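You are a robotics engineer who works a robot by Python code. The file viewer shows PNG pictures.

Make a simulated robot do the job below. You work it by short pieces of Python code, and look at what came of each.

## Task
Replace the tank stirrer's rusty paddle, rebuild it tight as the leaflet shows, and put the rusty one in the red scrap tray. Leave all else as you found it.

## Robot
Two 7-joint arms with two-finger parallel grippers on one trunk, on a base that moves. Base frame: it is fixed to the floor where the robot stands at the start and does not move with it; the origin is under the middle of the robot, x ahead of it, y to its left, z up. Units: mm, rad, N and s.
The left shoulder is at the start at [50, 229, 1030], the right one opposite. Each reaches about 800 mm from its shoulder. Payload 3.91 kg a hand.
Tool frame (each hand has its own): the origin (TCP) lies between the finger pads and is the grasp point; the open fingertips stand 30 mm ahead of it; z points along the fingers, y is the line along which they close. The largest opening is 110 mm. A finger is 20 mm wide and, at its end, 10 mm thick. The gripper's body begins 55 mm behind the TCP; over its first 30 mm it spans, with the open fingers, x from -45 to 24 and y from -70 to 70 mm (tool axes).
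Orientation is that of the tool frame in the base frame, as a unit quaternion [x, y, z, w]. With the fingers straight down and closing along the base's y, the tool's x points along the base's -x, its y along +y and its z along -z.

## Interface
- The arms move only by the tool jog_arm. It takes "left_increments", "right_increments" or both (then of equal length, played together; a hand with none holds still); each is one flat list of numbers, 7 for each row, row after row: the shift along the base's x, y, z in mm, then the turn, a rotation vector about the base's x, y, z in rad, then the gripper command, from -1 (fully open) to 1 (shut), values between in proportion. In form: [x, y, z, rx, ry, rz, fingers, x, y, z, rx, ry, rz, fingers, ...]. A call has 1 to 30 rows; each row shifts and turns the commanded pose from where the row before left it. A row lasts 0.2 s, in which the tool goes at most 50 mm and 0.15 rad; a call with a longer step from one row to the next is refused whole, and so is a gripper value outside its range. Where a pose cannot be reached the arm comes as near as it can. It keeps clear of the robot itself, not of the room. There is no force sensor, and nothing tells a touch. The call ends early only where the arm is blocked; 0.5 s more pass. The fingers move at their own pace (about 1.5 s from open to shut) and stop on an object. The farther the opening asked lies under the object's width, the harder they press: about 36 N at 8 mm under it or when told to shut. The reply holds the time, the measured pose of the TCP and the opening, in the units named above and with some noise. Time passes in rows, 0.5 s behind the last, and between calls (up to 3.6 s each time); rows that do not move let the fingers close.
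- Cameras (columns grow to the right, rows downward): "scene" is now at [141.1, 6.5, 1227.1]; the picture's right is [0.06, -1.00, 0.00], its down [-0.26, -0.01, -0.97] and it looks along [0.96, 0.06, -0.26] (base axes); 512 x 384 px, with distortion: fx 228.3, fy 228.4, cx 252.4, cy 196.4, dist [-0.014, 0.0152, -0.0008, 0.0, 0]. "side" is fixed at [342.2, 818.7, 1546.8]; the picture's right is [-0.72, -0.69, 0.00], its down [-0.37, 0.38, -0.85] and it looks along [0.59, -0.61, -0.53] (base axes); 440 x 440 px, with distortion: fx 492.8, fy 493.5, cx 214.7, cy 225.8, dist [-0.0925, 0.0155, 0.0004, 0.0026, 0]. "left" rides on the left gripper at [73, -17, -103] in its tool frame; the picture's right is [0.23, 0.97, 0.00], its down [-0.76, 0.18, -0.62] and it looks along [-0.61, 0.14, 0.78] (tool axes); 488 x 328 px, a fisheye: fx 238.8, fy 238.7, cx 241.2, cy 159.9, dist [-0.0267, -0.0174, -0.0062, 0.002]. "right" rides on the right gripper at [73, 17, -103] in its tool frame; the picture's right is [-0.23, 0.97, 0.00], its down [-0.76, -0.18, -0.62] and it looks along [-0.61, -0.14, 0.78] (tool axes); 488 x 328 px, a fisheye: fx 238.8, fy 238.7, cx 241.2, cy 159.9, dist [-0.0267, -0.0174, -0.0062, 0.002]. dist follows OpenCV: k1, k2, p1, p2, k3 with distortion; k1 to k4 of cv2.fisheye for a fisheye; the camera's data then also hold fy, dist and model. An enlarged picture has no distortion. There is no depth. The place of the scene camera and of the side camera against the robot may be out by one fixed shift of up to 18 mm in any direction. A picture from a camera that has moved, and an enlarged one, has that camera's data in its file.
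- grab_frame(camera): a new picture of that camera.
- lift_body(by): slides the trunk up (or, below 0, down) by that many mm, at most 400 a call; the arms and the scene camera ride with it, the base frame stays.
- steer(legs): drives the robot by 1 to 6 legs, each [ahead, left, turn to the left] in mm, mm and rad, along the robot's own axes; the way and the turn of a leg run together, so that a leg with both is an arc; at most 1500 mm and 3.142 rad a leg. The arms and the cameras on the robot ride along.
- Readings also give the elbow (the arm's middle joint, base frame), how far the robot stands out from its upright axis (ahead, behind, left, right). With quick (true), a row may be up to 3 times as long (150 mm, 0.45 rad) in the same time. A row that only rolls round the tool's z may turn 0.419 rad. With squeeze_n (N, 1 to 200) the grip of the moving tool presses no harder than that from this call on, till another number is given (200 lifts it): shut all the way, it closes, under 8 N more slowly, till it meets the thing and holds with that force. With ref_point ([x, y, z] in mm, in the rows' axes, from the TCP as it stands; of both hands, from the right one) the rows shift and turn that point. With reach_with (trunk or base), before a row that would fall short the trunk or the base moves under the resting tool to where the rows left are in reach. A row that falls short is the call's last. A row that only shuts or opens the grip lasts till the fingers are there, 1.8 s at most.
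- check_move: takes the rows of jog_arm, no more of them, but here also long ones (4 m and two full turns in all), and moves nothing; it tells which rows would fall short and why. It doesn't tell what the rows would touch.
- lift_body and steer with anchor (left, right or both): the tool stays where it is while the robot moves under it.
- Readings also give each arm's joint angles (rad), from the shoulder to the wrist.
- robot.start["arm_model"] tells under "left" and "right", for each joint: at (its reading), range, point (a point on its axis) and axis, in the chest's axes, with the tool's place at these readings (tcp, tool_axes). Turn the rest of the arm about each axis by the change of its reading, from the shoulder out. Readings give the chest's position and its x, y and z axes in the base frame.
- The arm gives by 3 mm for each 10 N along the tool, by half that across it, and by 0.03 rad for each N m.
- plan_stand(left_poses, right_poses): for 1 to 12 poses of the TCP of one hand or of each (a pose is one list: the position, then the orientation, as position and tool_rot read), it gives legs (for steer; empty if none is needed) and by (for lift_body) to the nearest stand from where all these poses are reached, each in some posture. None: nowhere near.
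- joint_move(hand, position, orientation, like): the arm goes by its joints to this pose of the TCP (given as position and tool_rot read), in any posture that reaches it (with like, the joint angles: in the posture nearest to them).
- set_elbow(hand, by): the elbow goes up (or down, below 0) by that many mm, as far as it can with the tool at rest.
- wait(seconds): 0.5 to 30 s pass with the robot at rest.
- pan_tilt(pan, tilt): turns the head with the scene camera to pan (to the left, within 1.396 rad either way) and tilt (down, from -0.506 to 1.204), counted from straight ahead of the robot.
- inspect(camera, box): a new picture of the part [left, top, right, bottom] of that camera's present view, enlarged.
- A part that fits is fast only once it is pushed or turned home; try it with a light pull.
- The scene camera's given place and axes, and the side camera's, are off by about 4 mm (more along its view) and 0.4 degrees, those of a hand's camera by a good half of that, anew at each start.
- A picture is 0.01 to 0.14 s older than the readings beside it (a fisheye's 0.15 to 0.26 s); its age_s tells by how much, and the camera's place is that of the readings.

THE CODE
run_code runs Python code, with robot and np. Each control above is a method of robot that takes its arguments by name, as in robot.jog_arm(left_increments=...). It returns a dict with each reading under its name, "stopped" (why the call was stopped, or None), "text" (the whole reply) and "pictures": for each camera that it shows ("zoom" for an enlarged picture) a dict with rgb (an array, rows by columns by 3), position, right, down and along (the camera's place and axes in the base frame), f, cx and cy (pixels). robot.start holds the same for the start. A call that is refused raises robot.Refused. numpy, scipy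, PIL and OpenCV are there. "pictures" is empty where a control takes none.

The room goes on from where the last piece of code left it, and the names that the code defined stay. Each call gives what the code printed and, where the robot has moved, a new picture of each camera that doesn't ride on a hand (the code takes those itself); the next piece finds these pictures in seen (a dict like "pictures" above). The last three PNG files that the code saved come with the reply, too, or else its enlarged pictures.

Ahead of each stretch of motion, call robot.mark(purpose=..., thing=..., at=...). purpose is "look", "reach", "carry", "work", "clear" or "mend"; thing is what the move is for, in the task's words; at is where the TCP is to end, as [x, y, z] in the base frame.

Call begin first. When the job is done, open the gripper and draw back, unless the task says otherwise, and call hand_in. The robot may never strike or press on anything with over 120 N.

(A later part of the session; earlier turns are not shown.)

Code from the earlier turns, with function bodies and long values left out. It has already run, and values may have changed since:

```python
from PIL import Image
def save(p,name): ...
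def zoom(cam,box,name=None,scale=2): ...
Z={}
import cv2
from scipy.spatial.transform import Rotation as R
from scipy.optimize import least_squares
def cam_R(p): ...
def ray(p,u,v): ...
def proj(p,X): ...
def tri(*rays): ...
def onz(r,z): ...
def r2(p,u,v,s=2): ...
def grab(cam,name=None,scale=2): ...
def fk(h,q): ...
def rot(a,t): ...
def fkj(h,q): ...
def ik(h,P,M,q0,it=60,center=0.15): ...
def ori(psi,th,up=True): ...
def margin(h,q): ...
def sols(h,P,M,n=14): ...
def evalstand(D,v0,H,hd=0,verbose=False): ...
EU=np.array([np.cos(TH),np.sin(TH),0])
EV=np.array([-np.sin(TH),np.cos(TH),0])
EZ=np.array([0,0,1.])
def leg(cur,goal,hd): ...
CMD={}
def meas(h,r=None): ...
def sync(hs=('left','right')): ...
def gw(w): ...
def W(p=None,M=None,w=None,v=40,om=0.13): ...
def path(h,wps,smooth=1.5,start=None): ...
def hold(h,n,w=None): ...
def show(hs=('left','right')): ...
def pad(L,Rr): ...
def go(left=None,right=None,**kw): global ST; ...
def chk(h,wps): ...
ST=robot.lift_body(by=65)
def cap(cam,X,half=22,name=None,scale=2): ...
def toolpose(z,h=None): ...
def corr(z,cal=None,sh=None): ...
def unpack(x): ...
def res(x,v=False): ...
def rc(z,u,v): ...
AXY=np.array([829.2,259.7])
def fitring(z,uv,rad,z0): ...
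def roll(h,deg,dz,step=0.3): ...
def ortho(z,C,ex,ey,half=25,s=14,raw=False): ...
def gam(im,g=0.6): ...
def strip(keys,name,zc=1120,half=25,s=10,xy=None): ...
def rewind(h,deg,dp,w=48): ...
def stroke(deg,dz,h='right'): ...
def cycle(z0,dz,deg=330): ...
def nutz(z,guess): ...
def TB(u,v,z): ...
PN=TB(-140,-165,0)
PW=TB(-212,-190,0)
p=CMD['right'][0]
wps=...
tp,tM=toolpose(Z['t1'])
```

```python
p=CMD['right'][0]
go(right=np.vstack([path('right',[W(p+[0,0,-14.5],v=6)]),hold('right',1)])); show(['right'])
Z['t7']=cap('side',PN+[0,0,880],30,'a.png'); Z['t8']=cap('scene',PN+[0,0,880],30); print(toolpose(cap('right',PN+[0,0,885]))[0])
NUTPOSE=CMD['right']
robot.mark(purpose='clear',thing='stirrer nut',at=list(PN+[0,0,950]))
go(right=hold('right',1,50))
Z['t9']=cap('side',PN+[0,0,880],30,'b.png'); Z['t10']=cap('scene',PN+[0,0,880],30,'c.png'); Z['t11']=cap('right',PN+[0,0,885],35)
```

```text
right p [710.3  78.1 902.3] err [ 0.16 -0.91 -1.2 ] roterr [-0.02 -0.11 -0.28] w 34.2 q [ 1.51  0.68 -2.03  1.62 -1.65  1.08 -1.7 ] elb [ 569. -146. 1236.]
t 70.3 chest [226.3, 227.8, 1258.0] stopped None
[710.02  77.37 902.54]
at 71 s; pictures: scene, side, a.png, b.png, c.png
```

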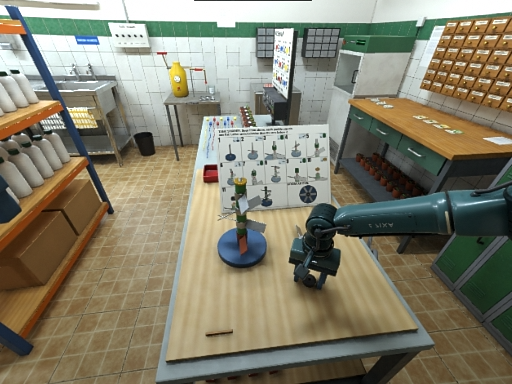

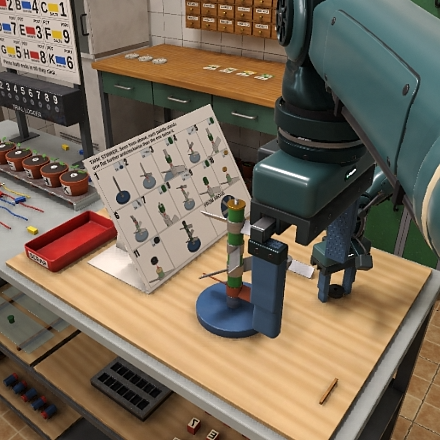

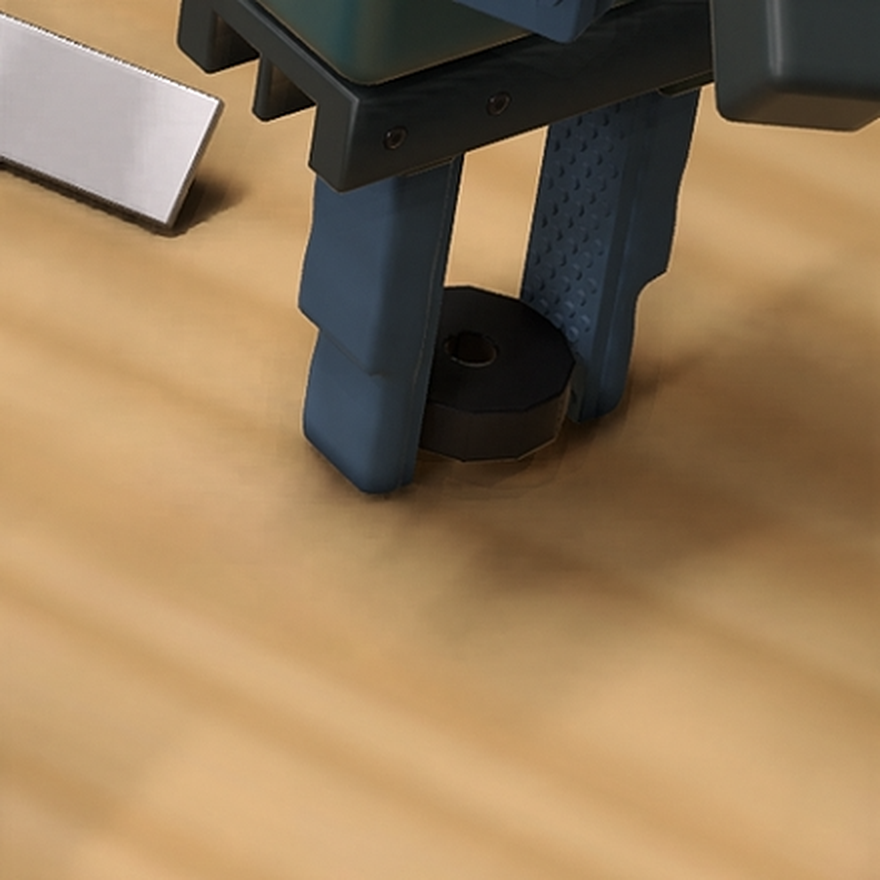

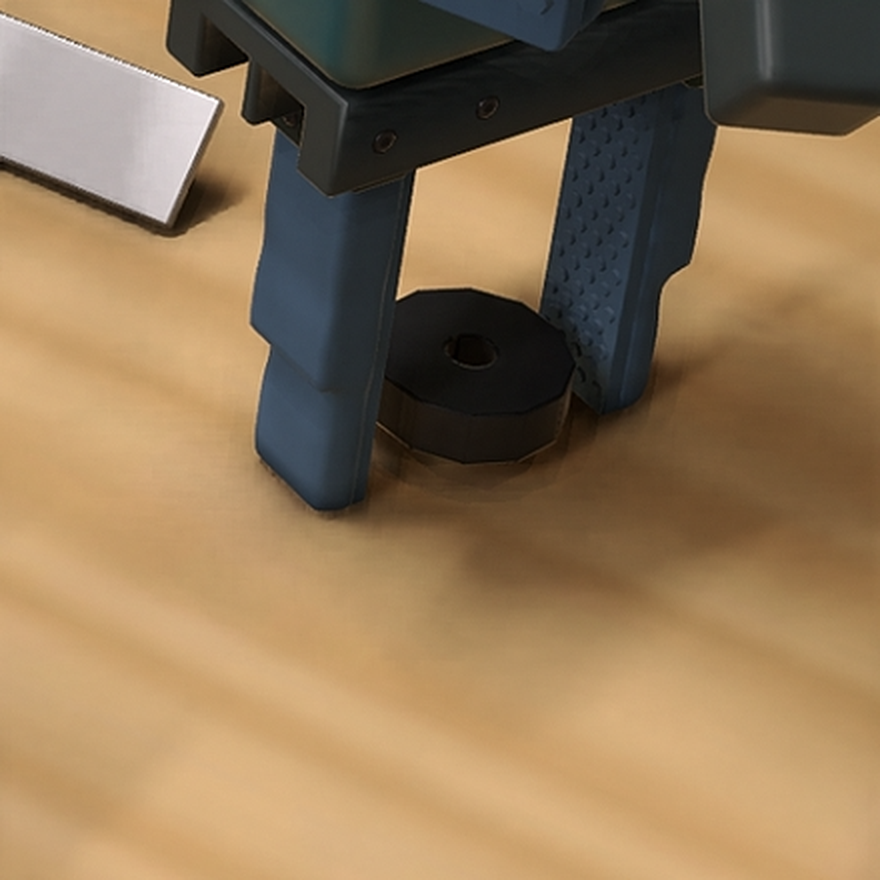

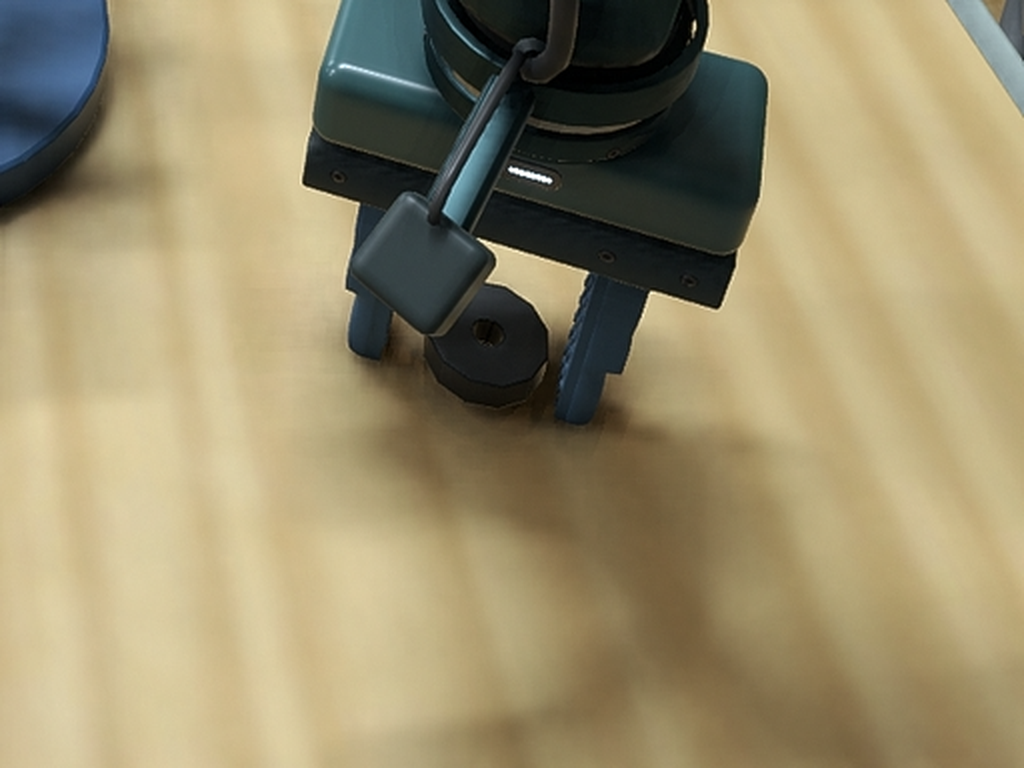

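```python
print('nut on table',tri(rc(Z['t9'],471,350),rc(Z['t10'],488,332)))
robot.mark(purpose='reach',thing='stirrer washer',at=[829,260,1144])
p=CMD['right'][0]
wps=[W(p+[0,0,45],v=25),W(TB(-105,-120,1130),v=48),W(TB(-30,-35,1190),v=45),W([*AXY,1182],v=30),W([*AXY,1156],v=15)]
go(right=path('right',wps)); show(['right'])
Z['u1']=cap('right',[*AXY,1120],30,'a.png'); print(toolpose(Z['u1'])[0])
Z['u2']=cap('side',[*AXY,1120],30); Z['u3']=cap('scene',[*AXY,1120],30)
strip(['u2','u3'],'b.png',1120,40,10)
```

```text
nut on table (array([710.2 ,  78.92, 886.29]), [0.2, 0.2])
right p [ 829.2  260.7 1153.5] err [-0.   1.  -2.5] roterr [-0.02 -0.11 -0.39] w 50.6 q [ 1.8  -0.04 -1.78  0.62 -1.26  1.63 -2.04] elb [ 597.   67. 1319.]
t 74.1 chest [225.8, 228.1, 1252.1] stopped None
[ 828.95  258.29 1151.58]
at 74 s; pictures: scene, side, a.png, b.png
```

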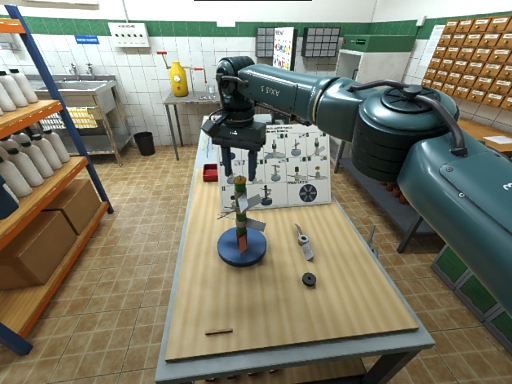

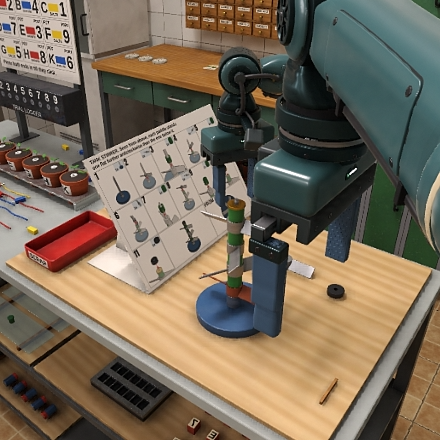

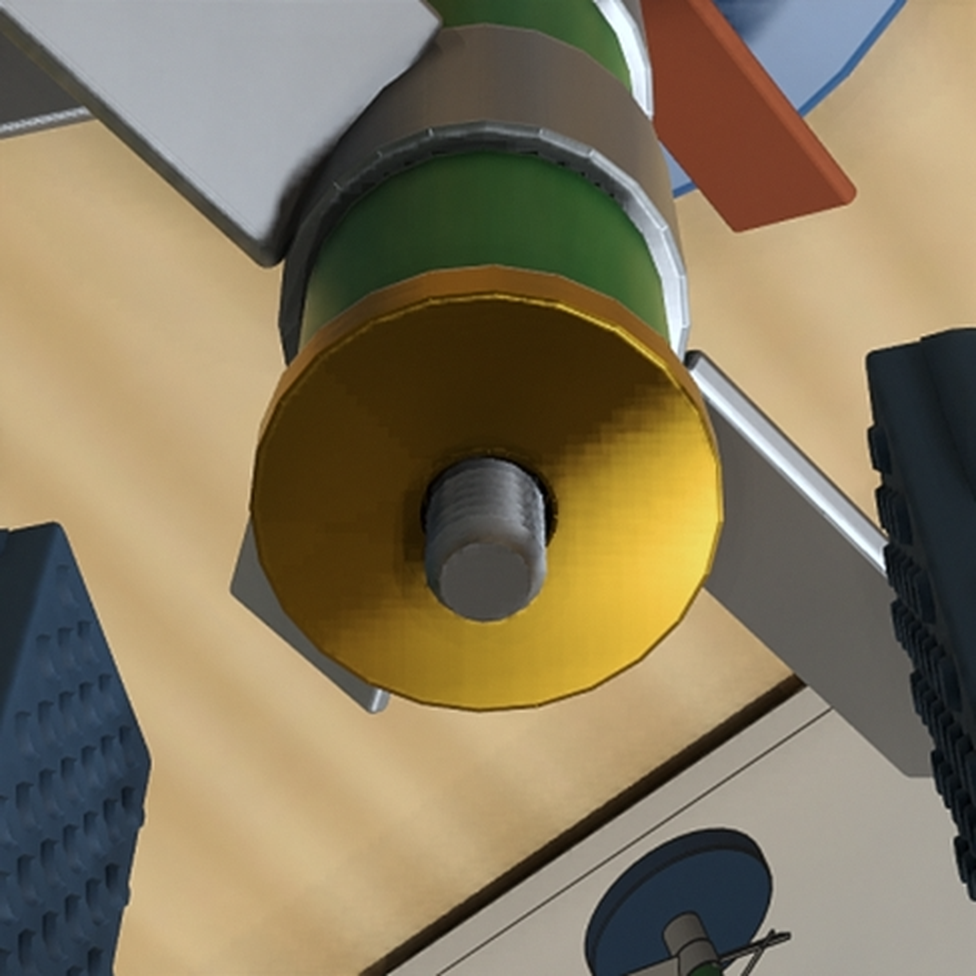

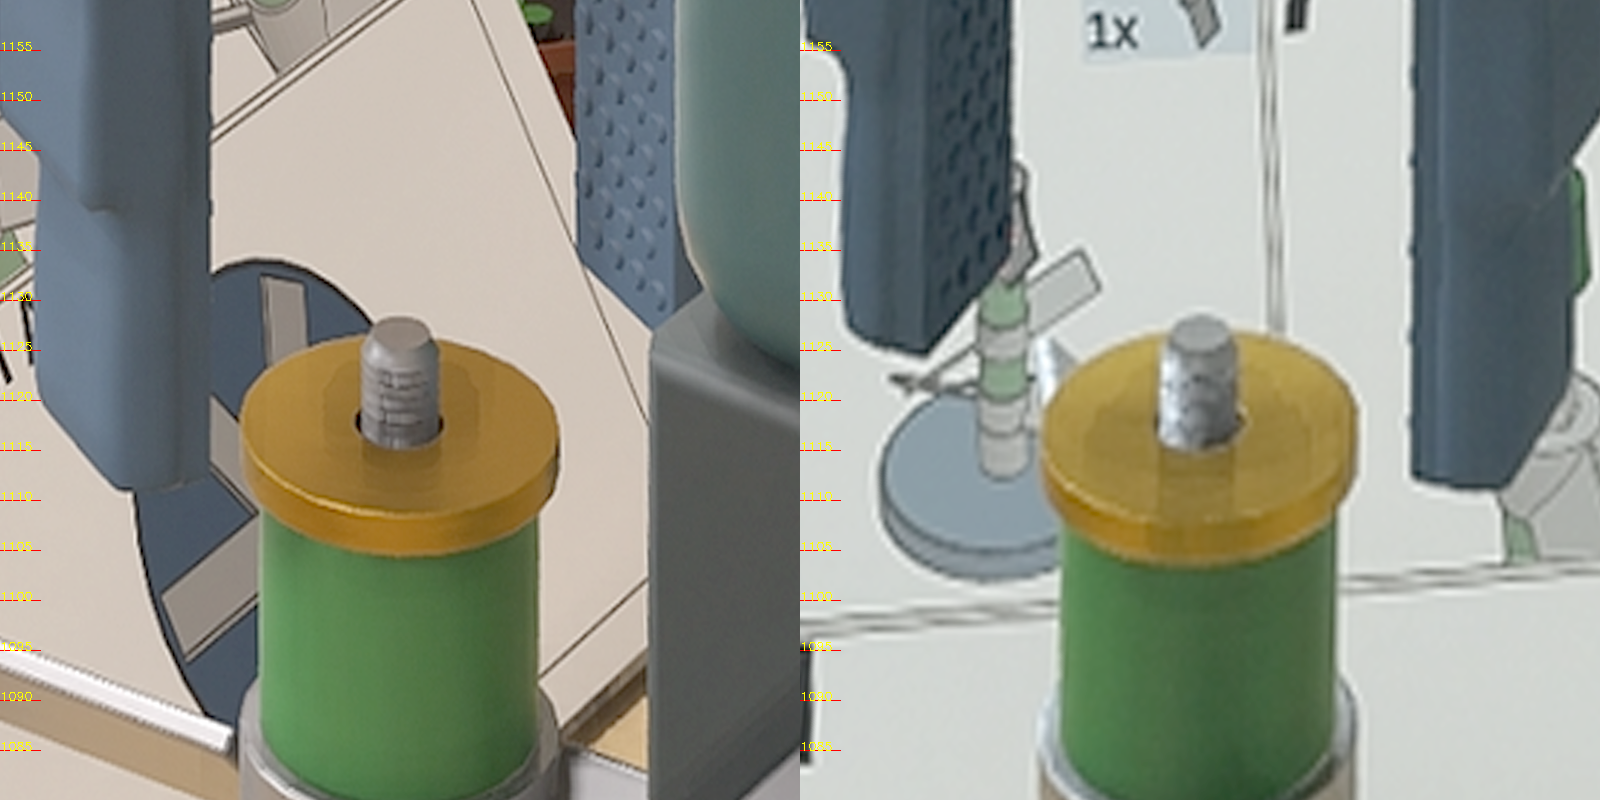

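```python
ZT=870.3
from scipy.ndimage import map_coordinates, gaussian_filter
def ringfit(z,C,rad,free_z=True,free_r=False,arc=None,win=1.5,n=72,iters=3,name=None,normal=None):
    """fit a level circle to edges in picture z; returns centre (world by that picture's pose)"""
    cz=corr(z); im=gaussian_filter(np.sqrt(np.asarray(z['rgb']).astype(float)/255),(0.8,0.8,0)); C=np.array(C,float); Hh,Ww=im.shape[:2]
    ang=np.linspace(0,2*np.pi,n,endpoint=False) if arc is None else np.concatenate([np.radians(np.linspace(a,b,max(3,int(n*abs(b-a)/360)))) for a,b in arc])
    D=np.c_[np.cos(ang),np.sin(ang),0*ang]; Rc=cam_R(cz); o=cz['position']
    for it in range(iters):
        w=win if it==0 else max(0.5,win/2**it); t=np.linspace(-w,w,41)
        X=C+D[:,None,:]*(rad+t)[None,:,None]; uv=proj(cz,X.reshape(-1,3))
        pr_=np.stack([map_coordinates(im[...,c],[uv[:,1],uv[:,0]],order=1,mode='nearest') for c in range(3)],-1).reshape(len(ang),41,3)
        g=np.linalg.norm(np.gradient(pr_,axis=1),axis=2); g[:,:2]=0; g[:,-2:]=0
        j=g.argmax(1); e=uv.reshape(len(ang),41,2)[np.arange(len(ang)),j]
        ok=(e[:,0]>1)&(e[:,0]<Ww-2)&(e[:,1]>1)&(e[:,1]<Hh-2); e=e[ok]
        dirs=np.c_[(e[:,0]-cz['cx'])/cz['f'],(e[:,1]-cz['cy'])/cz['f'],np.ones(len(e))]@Rc.T
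        def f(x):
            zz=x[2] if free_z else C[2]; rr=x[2] if free_r else rad
            P=o+dirs*((zz-o[2])/dirs[:,2])[:,None]; return np.hypot(P[:,0]-x[0],P[:,1]-x[1])-rr
        x0=np.r_[C[:2],rad if free_r else C[2]]
        s=least_squares(f,x0,loss='cauchy',f_scale=0.15)
        C=np.r_[s.x[:2],s.x[2] if free_z else C[2]]
        if free_r: rad=s.x[2]
    if name:
        img=cv2.resize(gam(np.asarray(z['rgb'])),None,fx=2,fy=2,interpolation=cv2.INTER_CUBIC)
        for q in e: cv2.circle(img,(int(q[0]*2+.5),int(q[1]*2+.5)),2,(255,0,0),-1)
        for q in proj(cz,C+rad*np.c_[np.cos(np.arange(120)/19.1),np.sin(np.arange(120)/19.1),np.zeros(120)]): cv2.circle(img,(int(q[0]*2+.5),int(q[1]*2+.5)),1,(0,255,255),-1)
        Image.fromarray(img).save(name)
    return C,rad,float((np.abs(s.fun)<0.2).mean())
tp,tM=toolpose(Z['u1'])
st=onz(rc(Z['u1'],484,582),tp[2]-(1152-1126.7)); print('stud rel',st-tp)
c,rr,q=ringfit(Z['u1'],[st[0],st[1],st[2]-9.1],15.9,name='c.png'); print('washer rel',c-tp,q)
c2,rr,q=ringfit(Z['u1'],[st[0],st[1],st[2]-9.1],15.9,free_z=False,free_r=True); print('washer rel',c2-tp,rr,q)
```

```text
stud rel [ -1.95   0.91 -25.3 ]
washer rel [  0.7   -0.77 -39.31] 0.7777777777777778
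washer rel [ -1.57   0.68 -34.4 ] 15.3451034854496 0.7638888888888888
at 74 s; pictures: c.png
```

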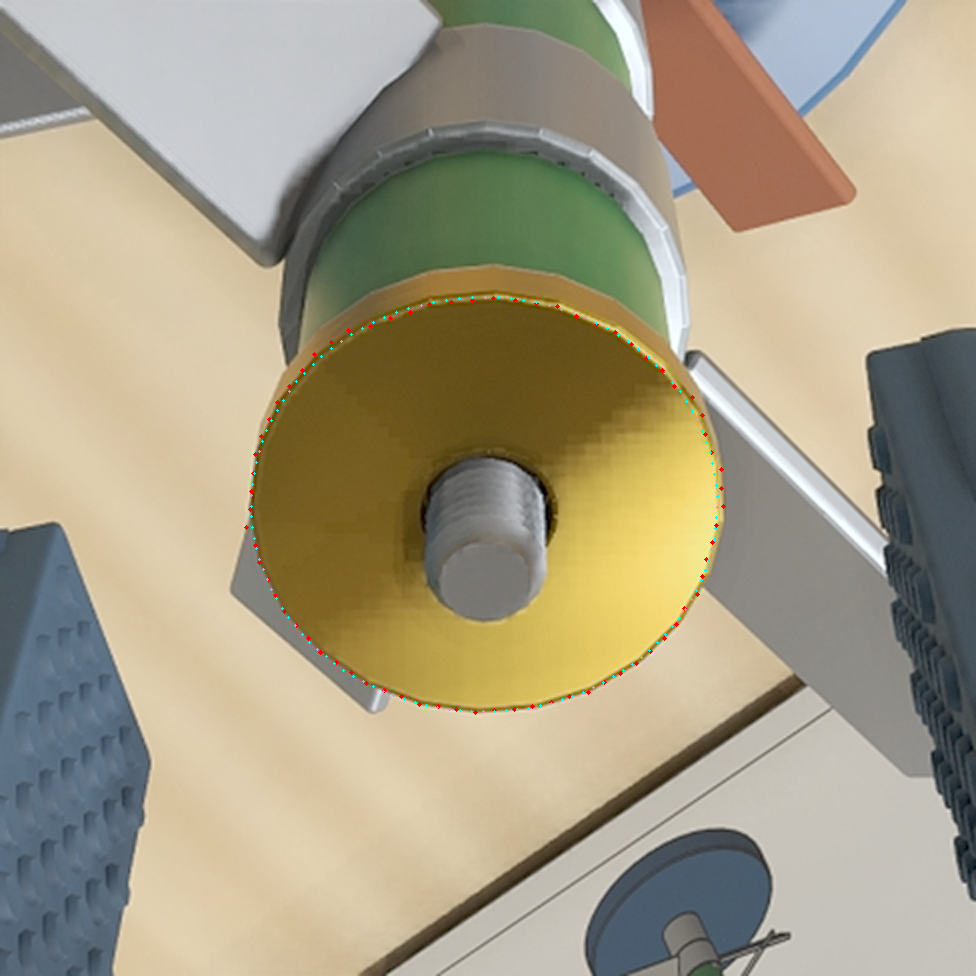

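```python
p=CMD['right'][0]
go(right=path('right',[W(p+[-1.8,0.85,-8.5],w=42,v=6)])); show(['right'])
Z['u4']=cap('right',[*AXY,1120],30,'a.png'); print(toolpose(Z['u4'])[0])
Z['u5']=cap('side',[*AXY,1120],30); Z['u6']=cap('scene',[*AXY,1120],30)
strip(['u5','u6'],'b.png',1120,40,10)
def relring(z,rad,guess,**kw):
    tp,tM=toolpose(z); c,rr,q=ringfit(z,tp+np.array(guess),rad,**kw); return c-tp,rr,q
print(relring(Z['u4'],15.35,[0,0,-26],name='c.png'))
```

```text
right p [ 828.4  260.5 1143.3] err [ 1.   -0.05 -4.2 ] roterr [-0.   -0.   -0.15] w 42.4 q [ 1.79 -0.02 -1.78  0.66 -1.27  1.61 -2.02] elb [ 599.   67. 1316.]
t 75.0 chest [225.9, 228.1, 1252.1] stopped None
[ 827.31  259.05 1144.52]
(array([  0.05,   0.33, -25.7 ]), 15.35, 0.8194444444444444)
at 75 s; pictures: scene, side, a.png, b.png, c.png
```

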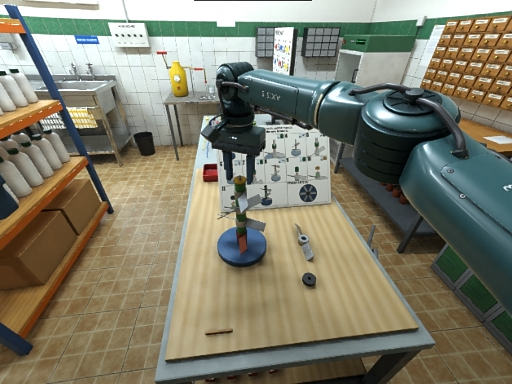

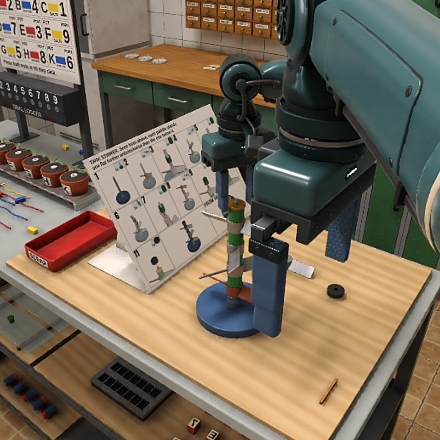

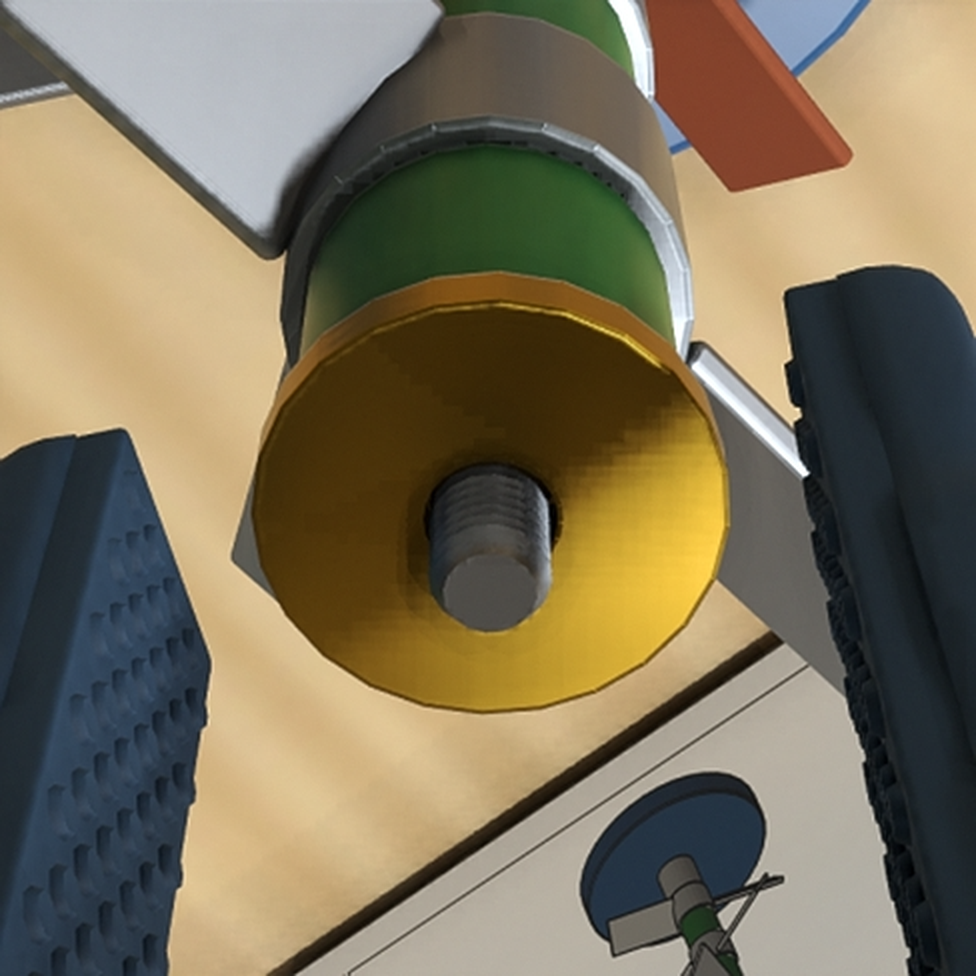

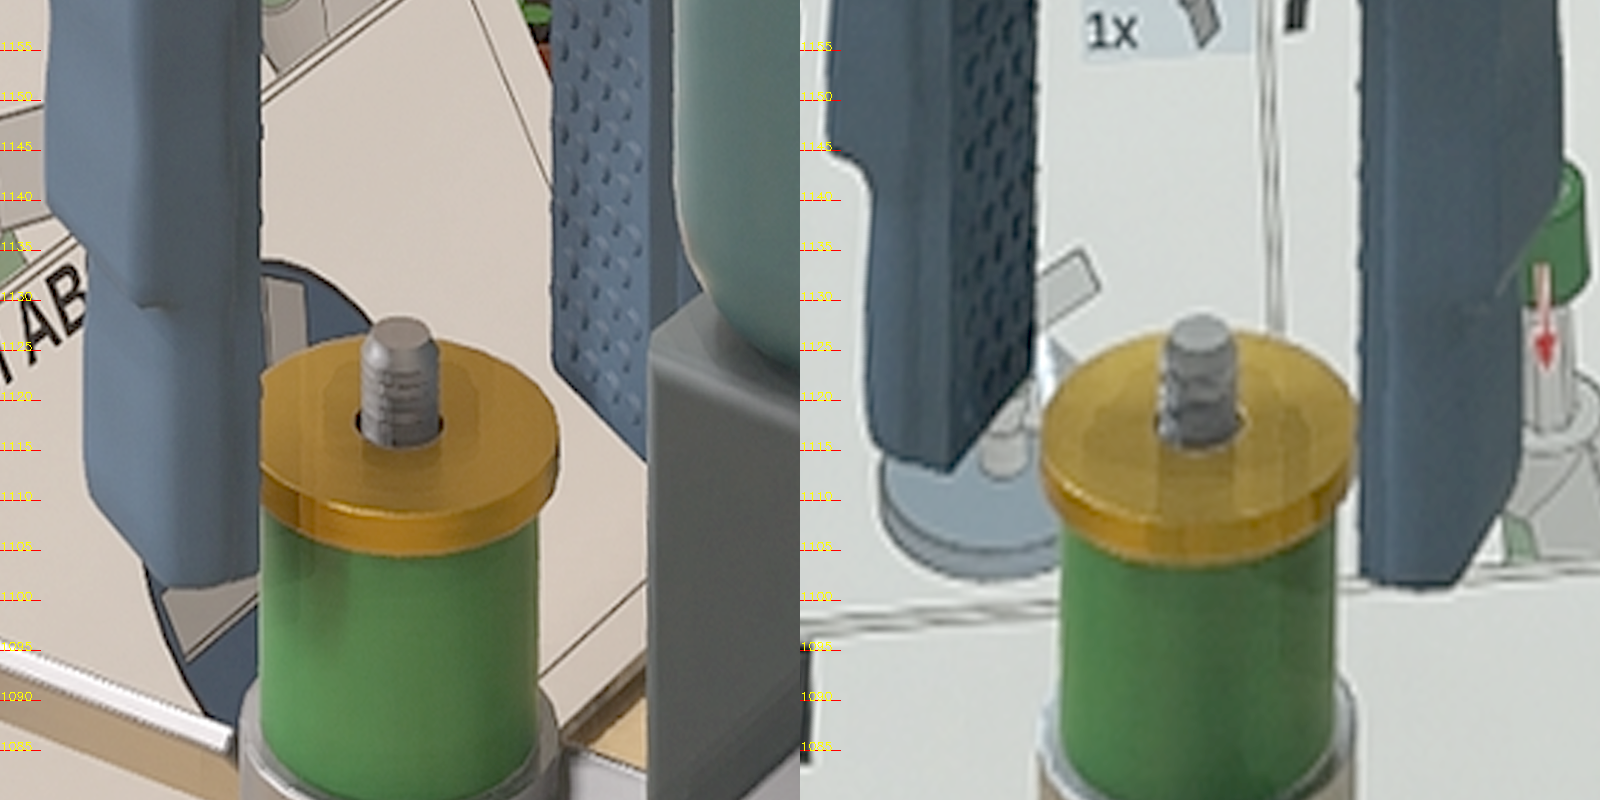

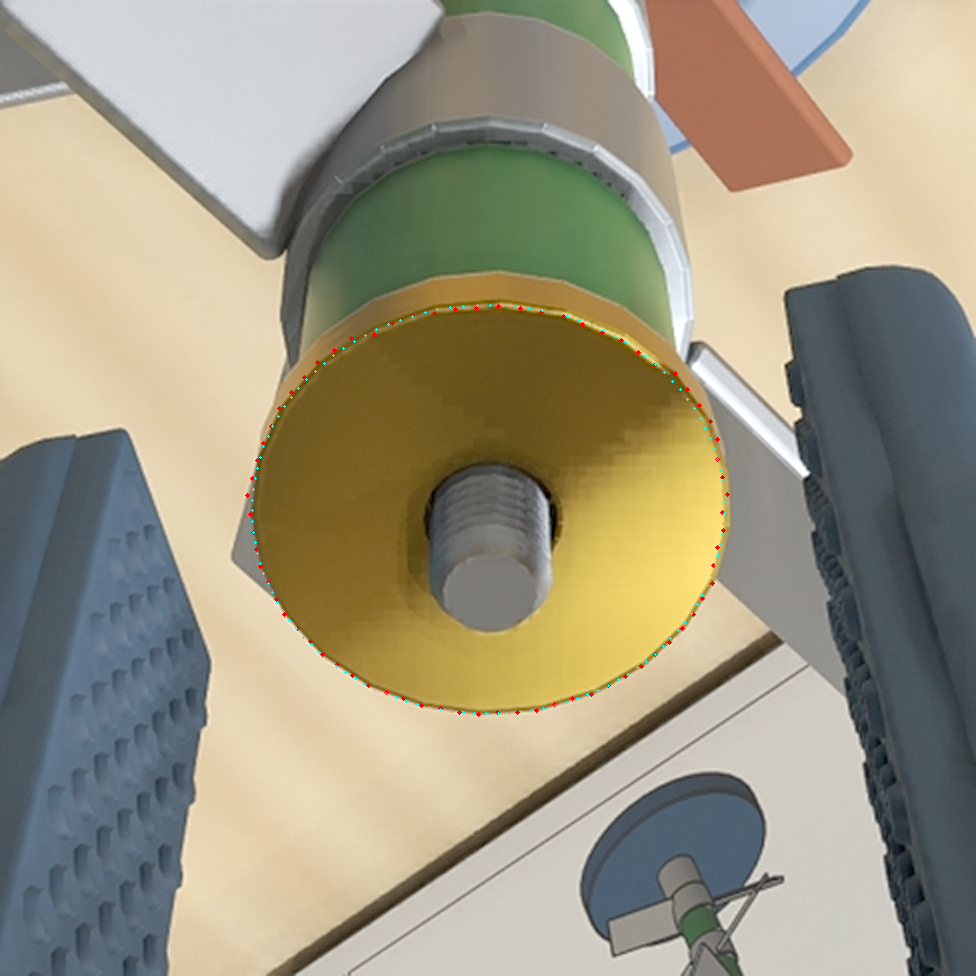

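```python
go(right=hold('right',1,0),squeeze_n=18); print(ST['right_width'])
WSH_CMD=CMD['right']
robot.mark(purpose='carry',thing='stirrer washer',at=list(PW+[0,0,903]))
p=CMD['right'][0]
wps=[W(p+[0,0,16],None,v=8),W(p+[-5,-5,34],None,v=20),W(TB(-100,-100,1140),v=40),W(PW+[0,0,1000],v=45),W(PW+[0,0,915],v=35)]
go(right=path('right',wps)); show(['right'])
Z['v1']=cap('right',PW+[0,0,888],30,'a.png'); print(toolpose(Z['v1'])[0])
Z['v2']=cap('scene',PW+[0,0,885],30,'b.png'); Z['v3']=cap('side',PW+[0,0,885],30,'c.png')
print(relring(Z['v1'],15.35,[0,0,-25.7]))
```

```text
31.2
right p [642.5  46.1 912.6] err [ 0.82  0.6  -2.4 ] roterr [ 0.13  0.09 -0.28] w 31.2 q [ 1.58  0.87 -2.1   1.94 -1.77  1.08 -1.56] elb [ 538. -194. 1249.]
t 79.5 chest [225.9, 228.1, 1252.6] stopped None
[642.24  44.53 912.6 ]
(array([ -0.26,   0.12, -24.41]), 15.35, 0.75)
at 79 s; pictures: scene, side, a.png, b.png, c.png
```

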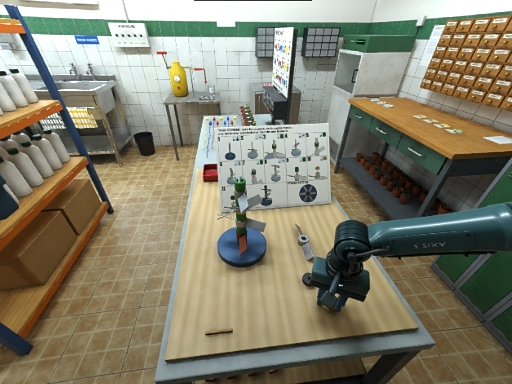

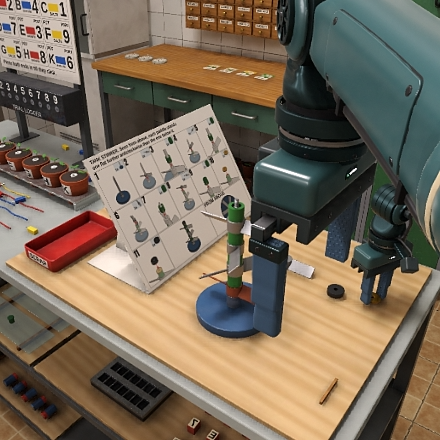

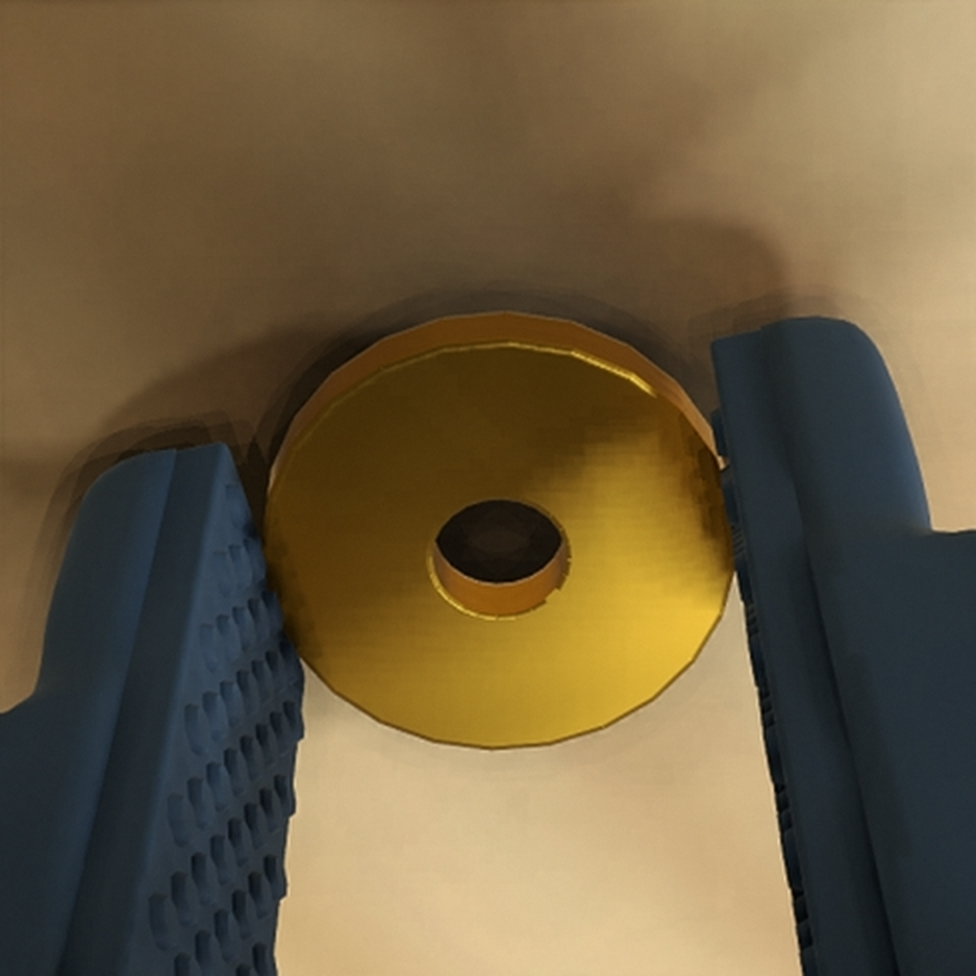

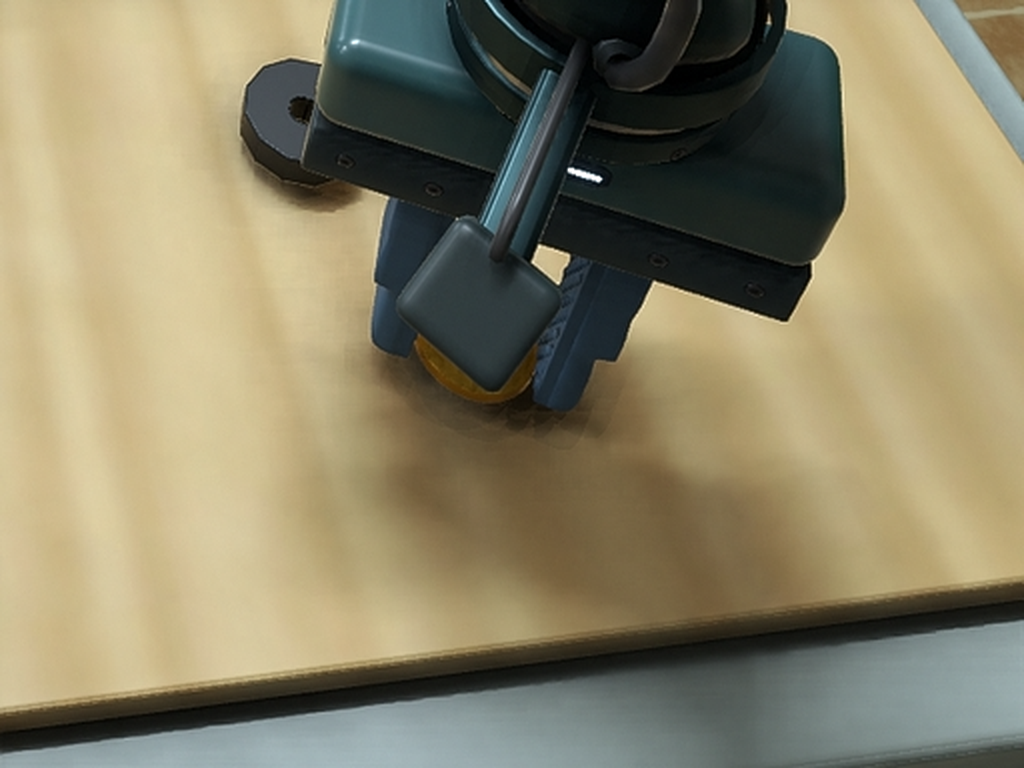

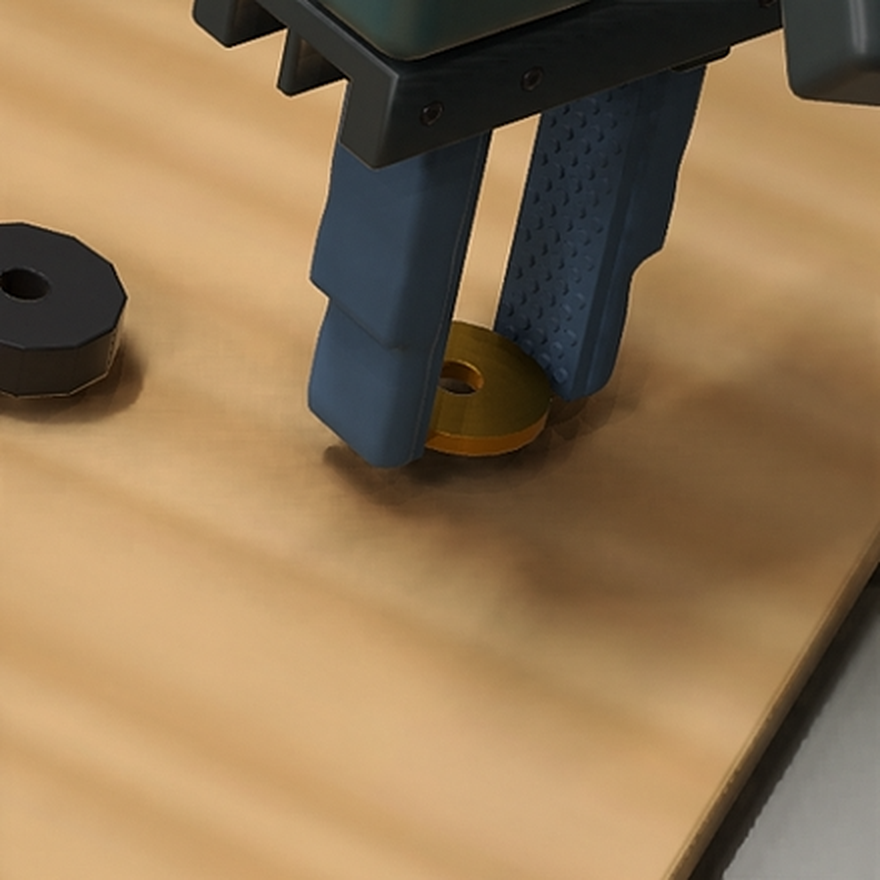

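```python
print(tri(rc(Z['v3'],459,378),rc(Z['v1'],500,558)))
p=CMD['right'][0]
go(right=np.vstack([path('right',[W(p+[0,0,-10.5],v=5)]),hold('right',1)])); show(['right'])
WPOSE=CMD['right']
robot.mark(purpose='clear',thing='stirrer washer',at=list(PW+[0,0,1000]))
go(right=hold('right',1,46))
Z['v4']=cap('side',PW+[0,0,875],30,'c.png'); Z['v5']=cap('right',PW+[0,0,875],30,'a.png'); print(relring(Z['v5'],15.35,[0,0,-26]))
def chest(): return np.array(ST['chest position']),np.array(ST['chest axes']).T
def gpose(G,psi,th=35):
    M=ori(psi,th); return np.array(G,float)-20*M[:,2],M
def ikw(h,P,M,q0,dz=0,**kw):
    c,A=chest(); c=c+[0,0,dz]; q,e,pts=ik(h,A.T@(np.array(P)-c),A.T@M,q0,**kw); return q,e,pts@A.T+c
ZB=[920.6+24.1*k for k in range(9)]
dz=1075-ST['chest position'][2]
q0=[1.3,0.5,-1.3,1.7,-1.7,1.0,0.0]
for h,G,psi in [('left',[*AXY,1160],-55),('left',[*AXY,963],-55),('left',TB(110,140,888),-55),('left',TB(-130,90,888),-55),('right',[*AXY,1160],5),('right',[*AXY,939],5),('right',[848,70,888],9),('right',TB(30,-300,888),47),('right',TB(-175,-290,888),52),('right',TB(-190,-20,888),65),('right',[*AXY,987],65),('right',TB(-110,-190,1130),30)]:
    q,e,pts=ikw(h,*gpose(G,psi),q0,dz); print(h,np.round(G),psi,q,round(e,1),round(margin(h,q),2),pts[3].round())
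```

```text
(array([644.64,  42.77, 881.34]), [0.7, 0.7])
right p [641.8  45.3 903.2] err [ 0.12 -0.2  -1.3 ] roterr [ 0.09 -0.13 -0.17] w 30.8 q [ 1.56  0.86 -2.11  1.93 -1.79  1.07 -1.55] elb [ 536. -193. 1240.]
t 80.5 chest [225.6, 228.1, 1252.6] stopped None
(array([ -1.42,  -0.02, -24.32]), 15.35, 0.8055555555555556)
left [ 829.  260. 1160.] -55 [ 1.79  0.35 -1.24  1.2  -1.36  1.08 -0.16] 0.0 0.75 [ 529.  580. 1147.]
left [829. 260. 963.] -55 [ 1.4   0.45 -1.29  1.45 -1.62  0.8  -0.15] 0.0 0.85 [ 520.  609. 1032.]
left [921. 412. 888.] -55 [ 1.3   0.38 -1.13  0.74 -1.22  0.97 -1.01] 0.0 0.71 [ 524.  590. 1005.]
left [689. 333. 888.] -55 [ 1.08  0.91 -1.22  2.07 -1.88  0.71  0.04] 0.0 0.45 [409. 713. 984.]
right [ 829.  260. 1160.] 5 [ 2.14  0.29 -1.67  1.48 -1.94  1.35  1.27] 0.0 0.66 [ 562.  -37. 1236.]
right [829. 260. 939.] 5 [ 1.76  0.33 -1.84  1.71 -2.42  1.27  1.65] 0.0 0.44 [ 603.  -44. 1125.]
right [848  70 888] 9 [ 1.23  0.93 -1.36  1.91 -2.63  1.04  1.15] 0.0 0.24 [ 515. -209. 1012.]
right [895. -34. 888.] 47 [ 1.1   1.03 -1.06  1.3  -1.23  0.8  -0.75] 0.0 1.21 [ 486. -233. 1005.]
right [690. -49. 888.] 52 [ 0.9   1.7  -1.19  2.06 -0.86  0.49 -0.95] 0.0 0.45 [ 322. -303. 1094.]
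right [643. 217. 888.] 65 [ 0.95  0.99 -1.14  2.31 -2.12  0.77  0.29] 0.0 0.21 [ 482. -224.  973.]
right [829. 260. 987.] 65 [ 1.41  0.61 -1.23  1.53 -1.56  0.86 -0.19] 0.0 0.98 [ 578. -128. 1038.]
right [ 743.   58. 1130.] 30 [ 1.76  1.18 -1.15  2.08 -1.7   1.22  0.56] 0.0 0.44 [ 461. -258. 1108.]
at 81 s; pictures: scene, side, c.png, a.png
```

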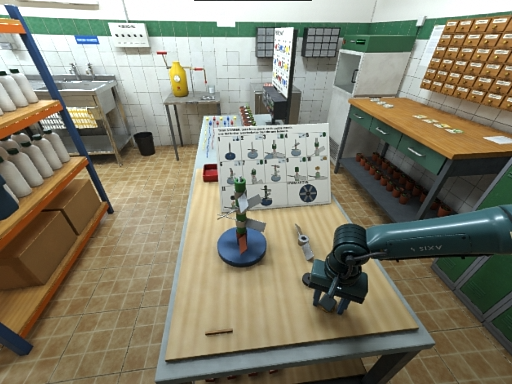

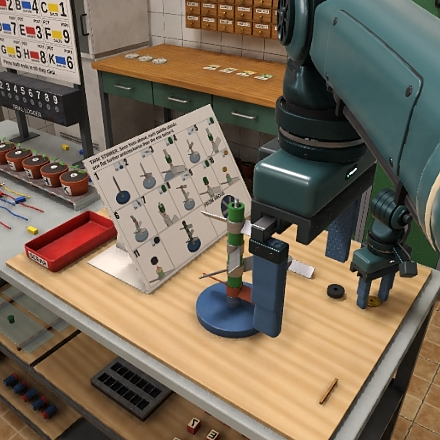

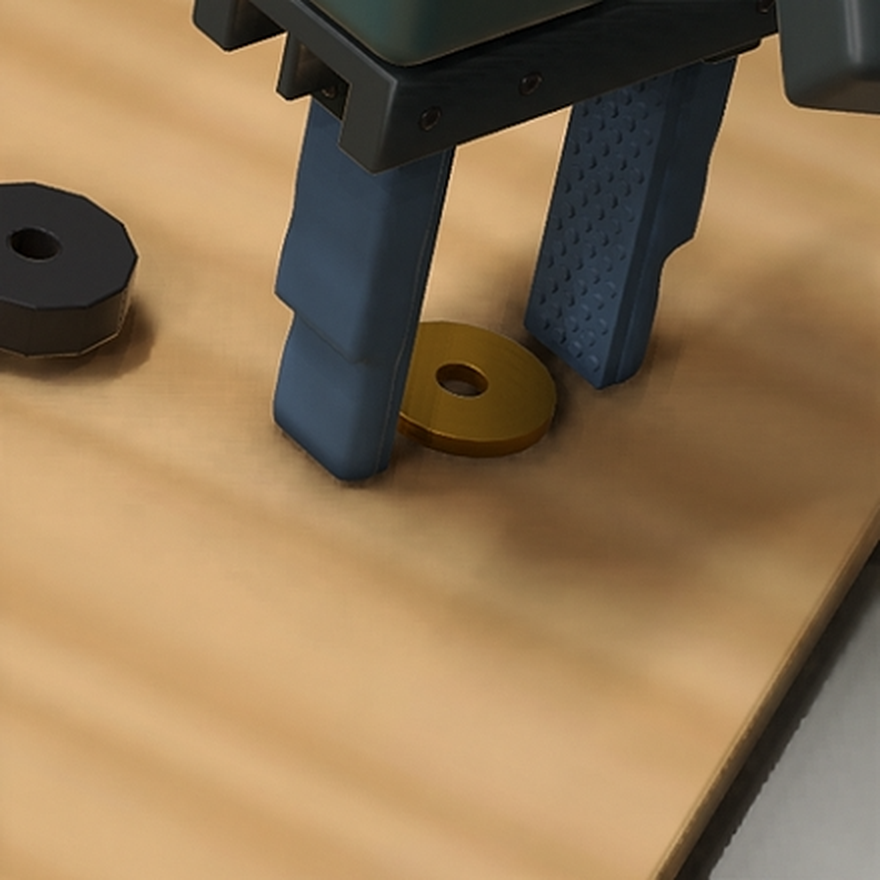

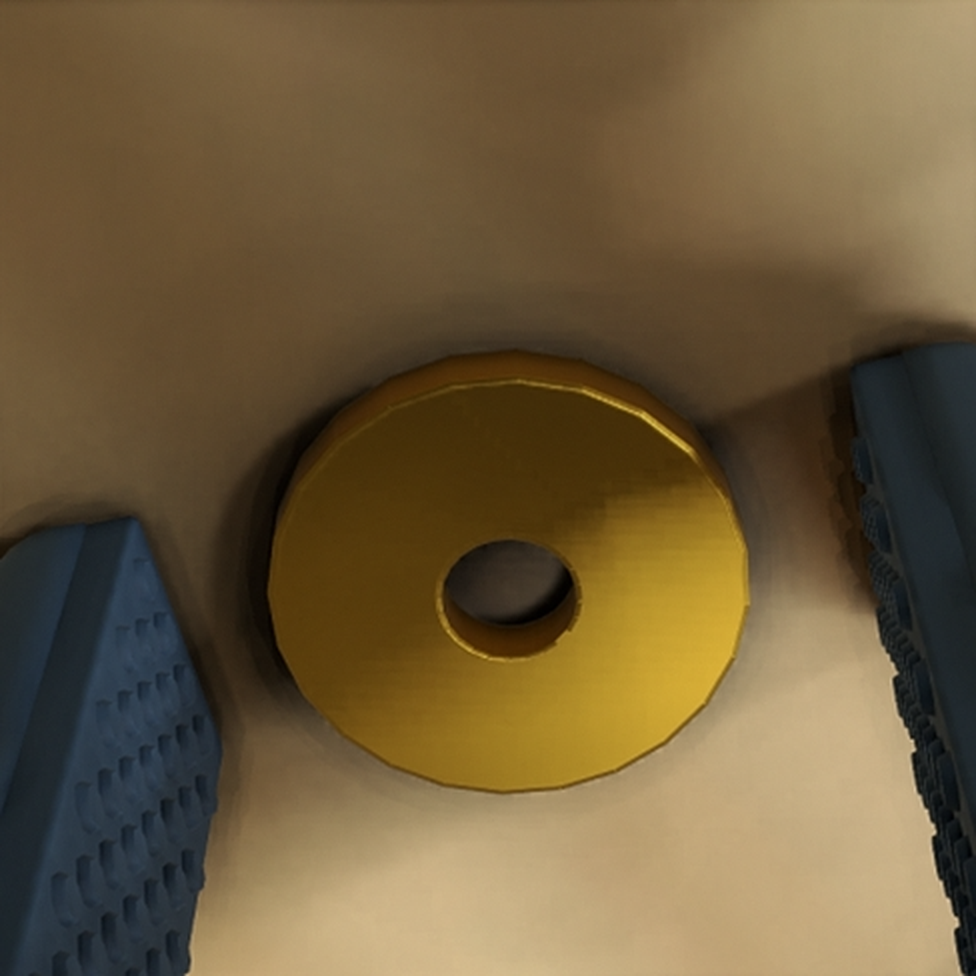

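```python
DZ=1075-ST['chest position'][2]
PL,ML=gpose([*AXY,ZB[7]+18],-55); PLpre=PL-75*ML[:,2]
qL,e,pts=ikw('left',PLpre,ML,[1.6,0.45,-1.25,1.4,-1.5,0.95,-0.1],DZ); print(qL,e,pts[3])
qa=np.array(ST['left_joint angles']); c,A=chest()
for s in np.linspace(0,1,7): P,M,pts,J=fkj('left',qa+(qL-qa)*s); print((A@P+c).round(),(A@pts[3]+c).round())
PRw,MRw=gpose(TB(-120,-130,1100),20)
p=CMD['right'][0]
wps=[W(p+[0,0,35],v=20),W(p+[25,20,130],ori(100,70),w=52,v=40,om=0.14),W(PRw,MRw,v=40,om=0.14)]
chk('right',wps)
```

```text
[ 1.77  0.55 -1.24  1.44 -1.33  1.07 -0.13] 1.654106908386346e-13 [ 499.85  636.15 1136.67]
[ 515.  527. 1293.] [ 280.  709. 1438.]
[ 536.  606. 1305.] [ 224.  748. 1369.]
[ 570.  652. 1288.] [ 224.  769. 1285.]
[ 633.  641. 1267.] [ 277.  769. 1220.]
[ 708.  566. 1271.] [ 362.  747. 1201.]
[ 763.  448. 1302.] [ 447.  701. 1236.]
[ 785.  323. 1339.] [ 500.  636. 1314.]
every row is in reach
at 81 s; pictures: scene, side
```

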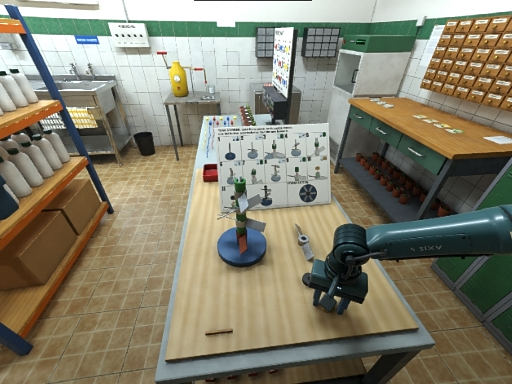

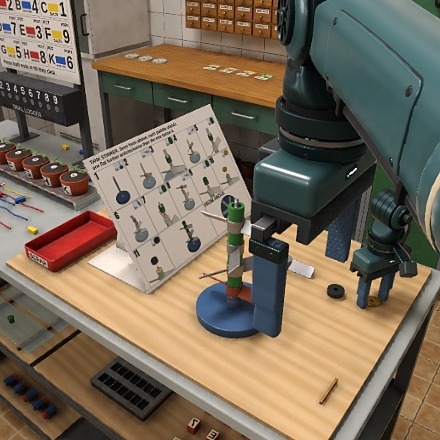

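```python
go(right=path('right',wps),squeeze_n=25); show(['right'])
robot.mark(purpose='reach',thing='top spacer',at=list(PL))
ST=robot.joint_move(hand='left',position=[float(x) for x in PLpre-[0,0,DZ]],orientation=[float(x) for x in R.from_matrix(ML).as_quat()],like=[float(x) for x in qL])
print(ST['stopped'],ST['left_position'],ST['left_joint angles'])
ST=robot.lift_body(by=float(DZ),anchor='right'); 
CMD['left']=meas('left'); show()
ST=robot.pan_tilt(pan=-0.1,tilt=0.42)
Z['a1']=cap('left',[*AXY,1100],70,'a.png')
```

```text
right p [ 710.4  110.  1109.3] err [ 0.03 -0.56 -2.17] roterr [ 0.49  0.08 -0.27] w 51.6 q [ 1.59  1.05 -1.75  2.35 -2.62  1.08  1.38] elb [ 498. -234. 1259.]
t 86.1 chest [225.9, 227.5, 1255.5] stopped None
None [783.0, 324.3, 1340.3] [1.922, 0.586, -1.48, 1.445, -1.148, 0.934, -0.18]
left p [ 783.7  324.  1161.3] err [0. 0. 0.] roterr [0. 0. 0.] w 109.7 q [ 1.94  0.59 -1.51  1.45 -1.13  0.92 -0.19] elb [ 482.  643. 1177.]
right p [ 710.8  110.  1110.3] err [ 0.43 -0.56 -1.17] roterr [0.5  0.03 0.  ] w 51.6 q [ 2.    1.02 -1.51  2.24 -1.96  1.25  1.09] elb [ 489. -226. 1156.]
t 94.4 chest [226.4, 229.4, 1079.1] stopped None
at 96 s; pictures: scene, side, a.png
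```

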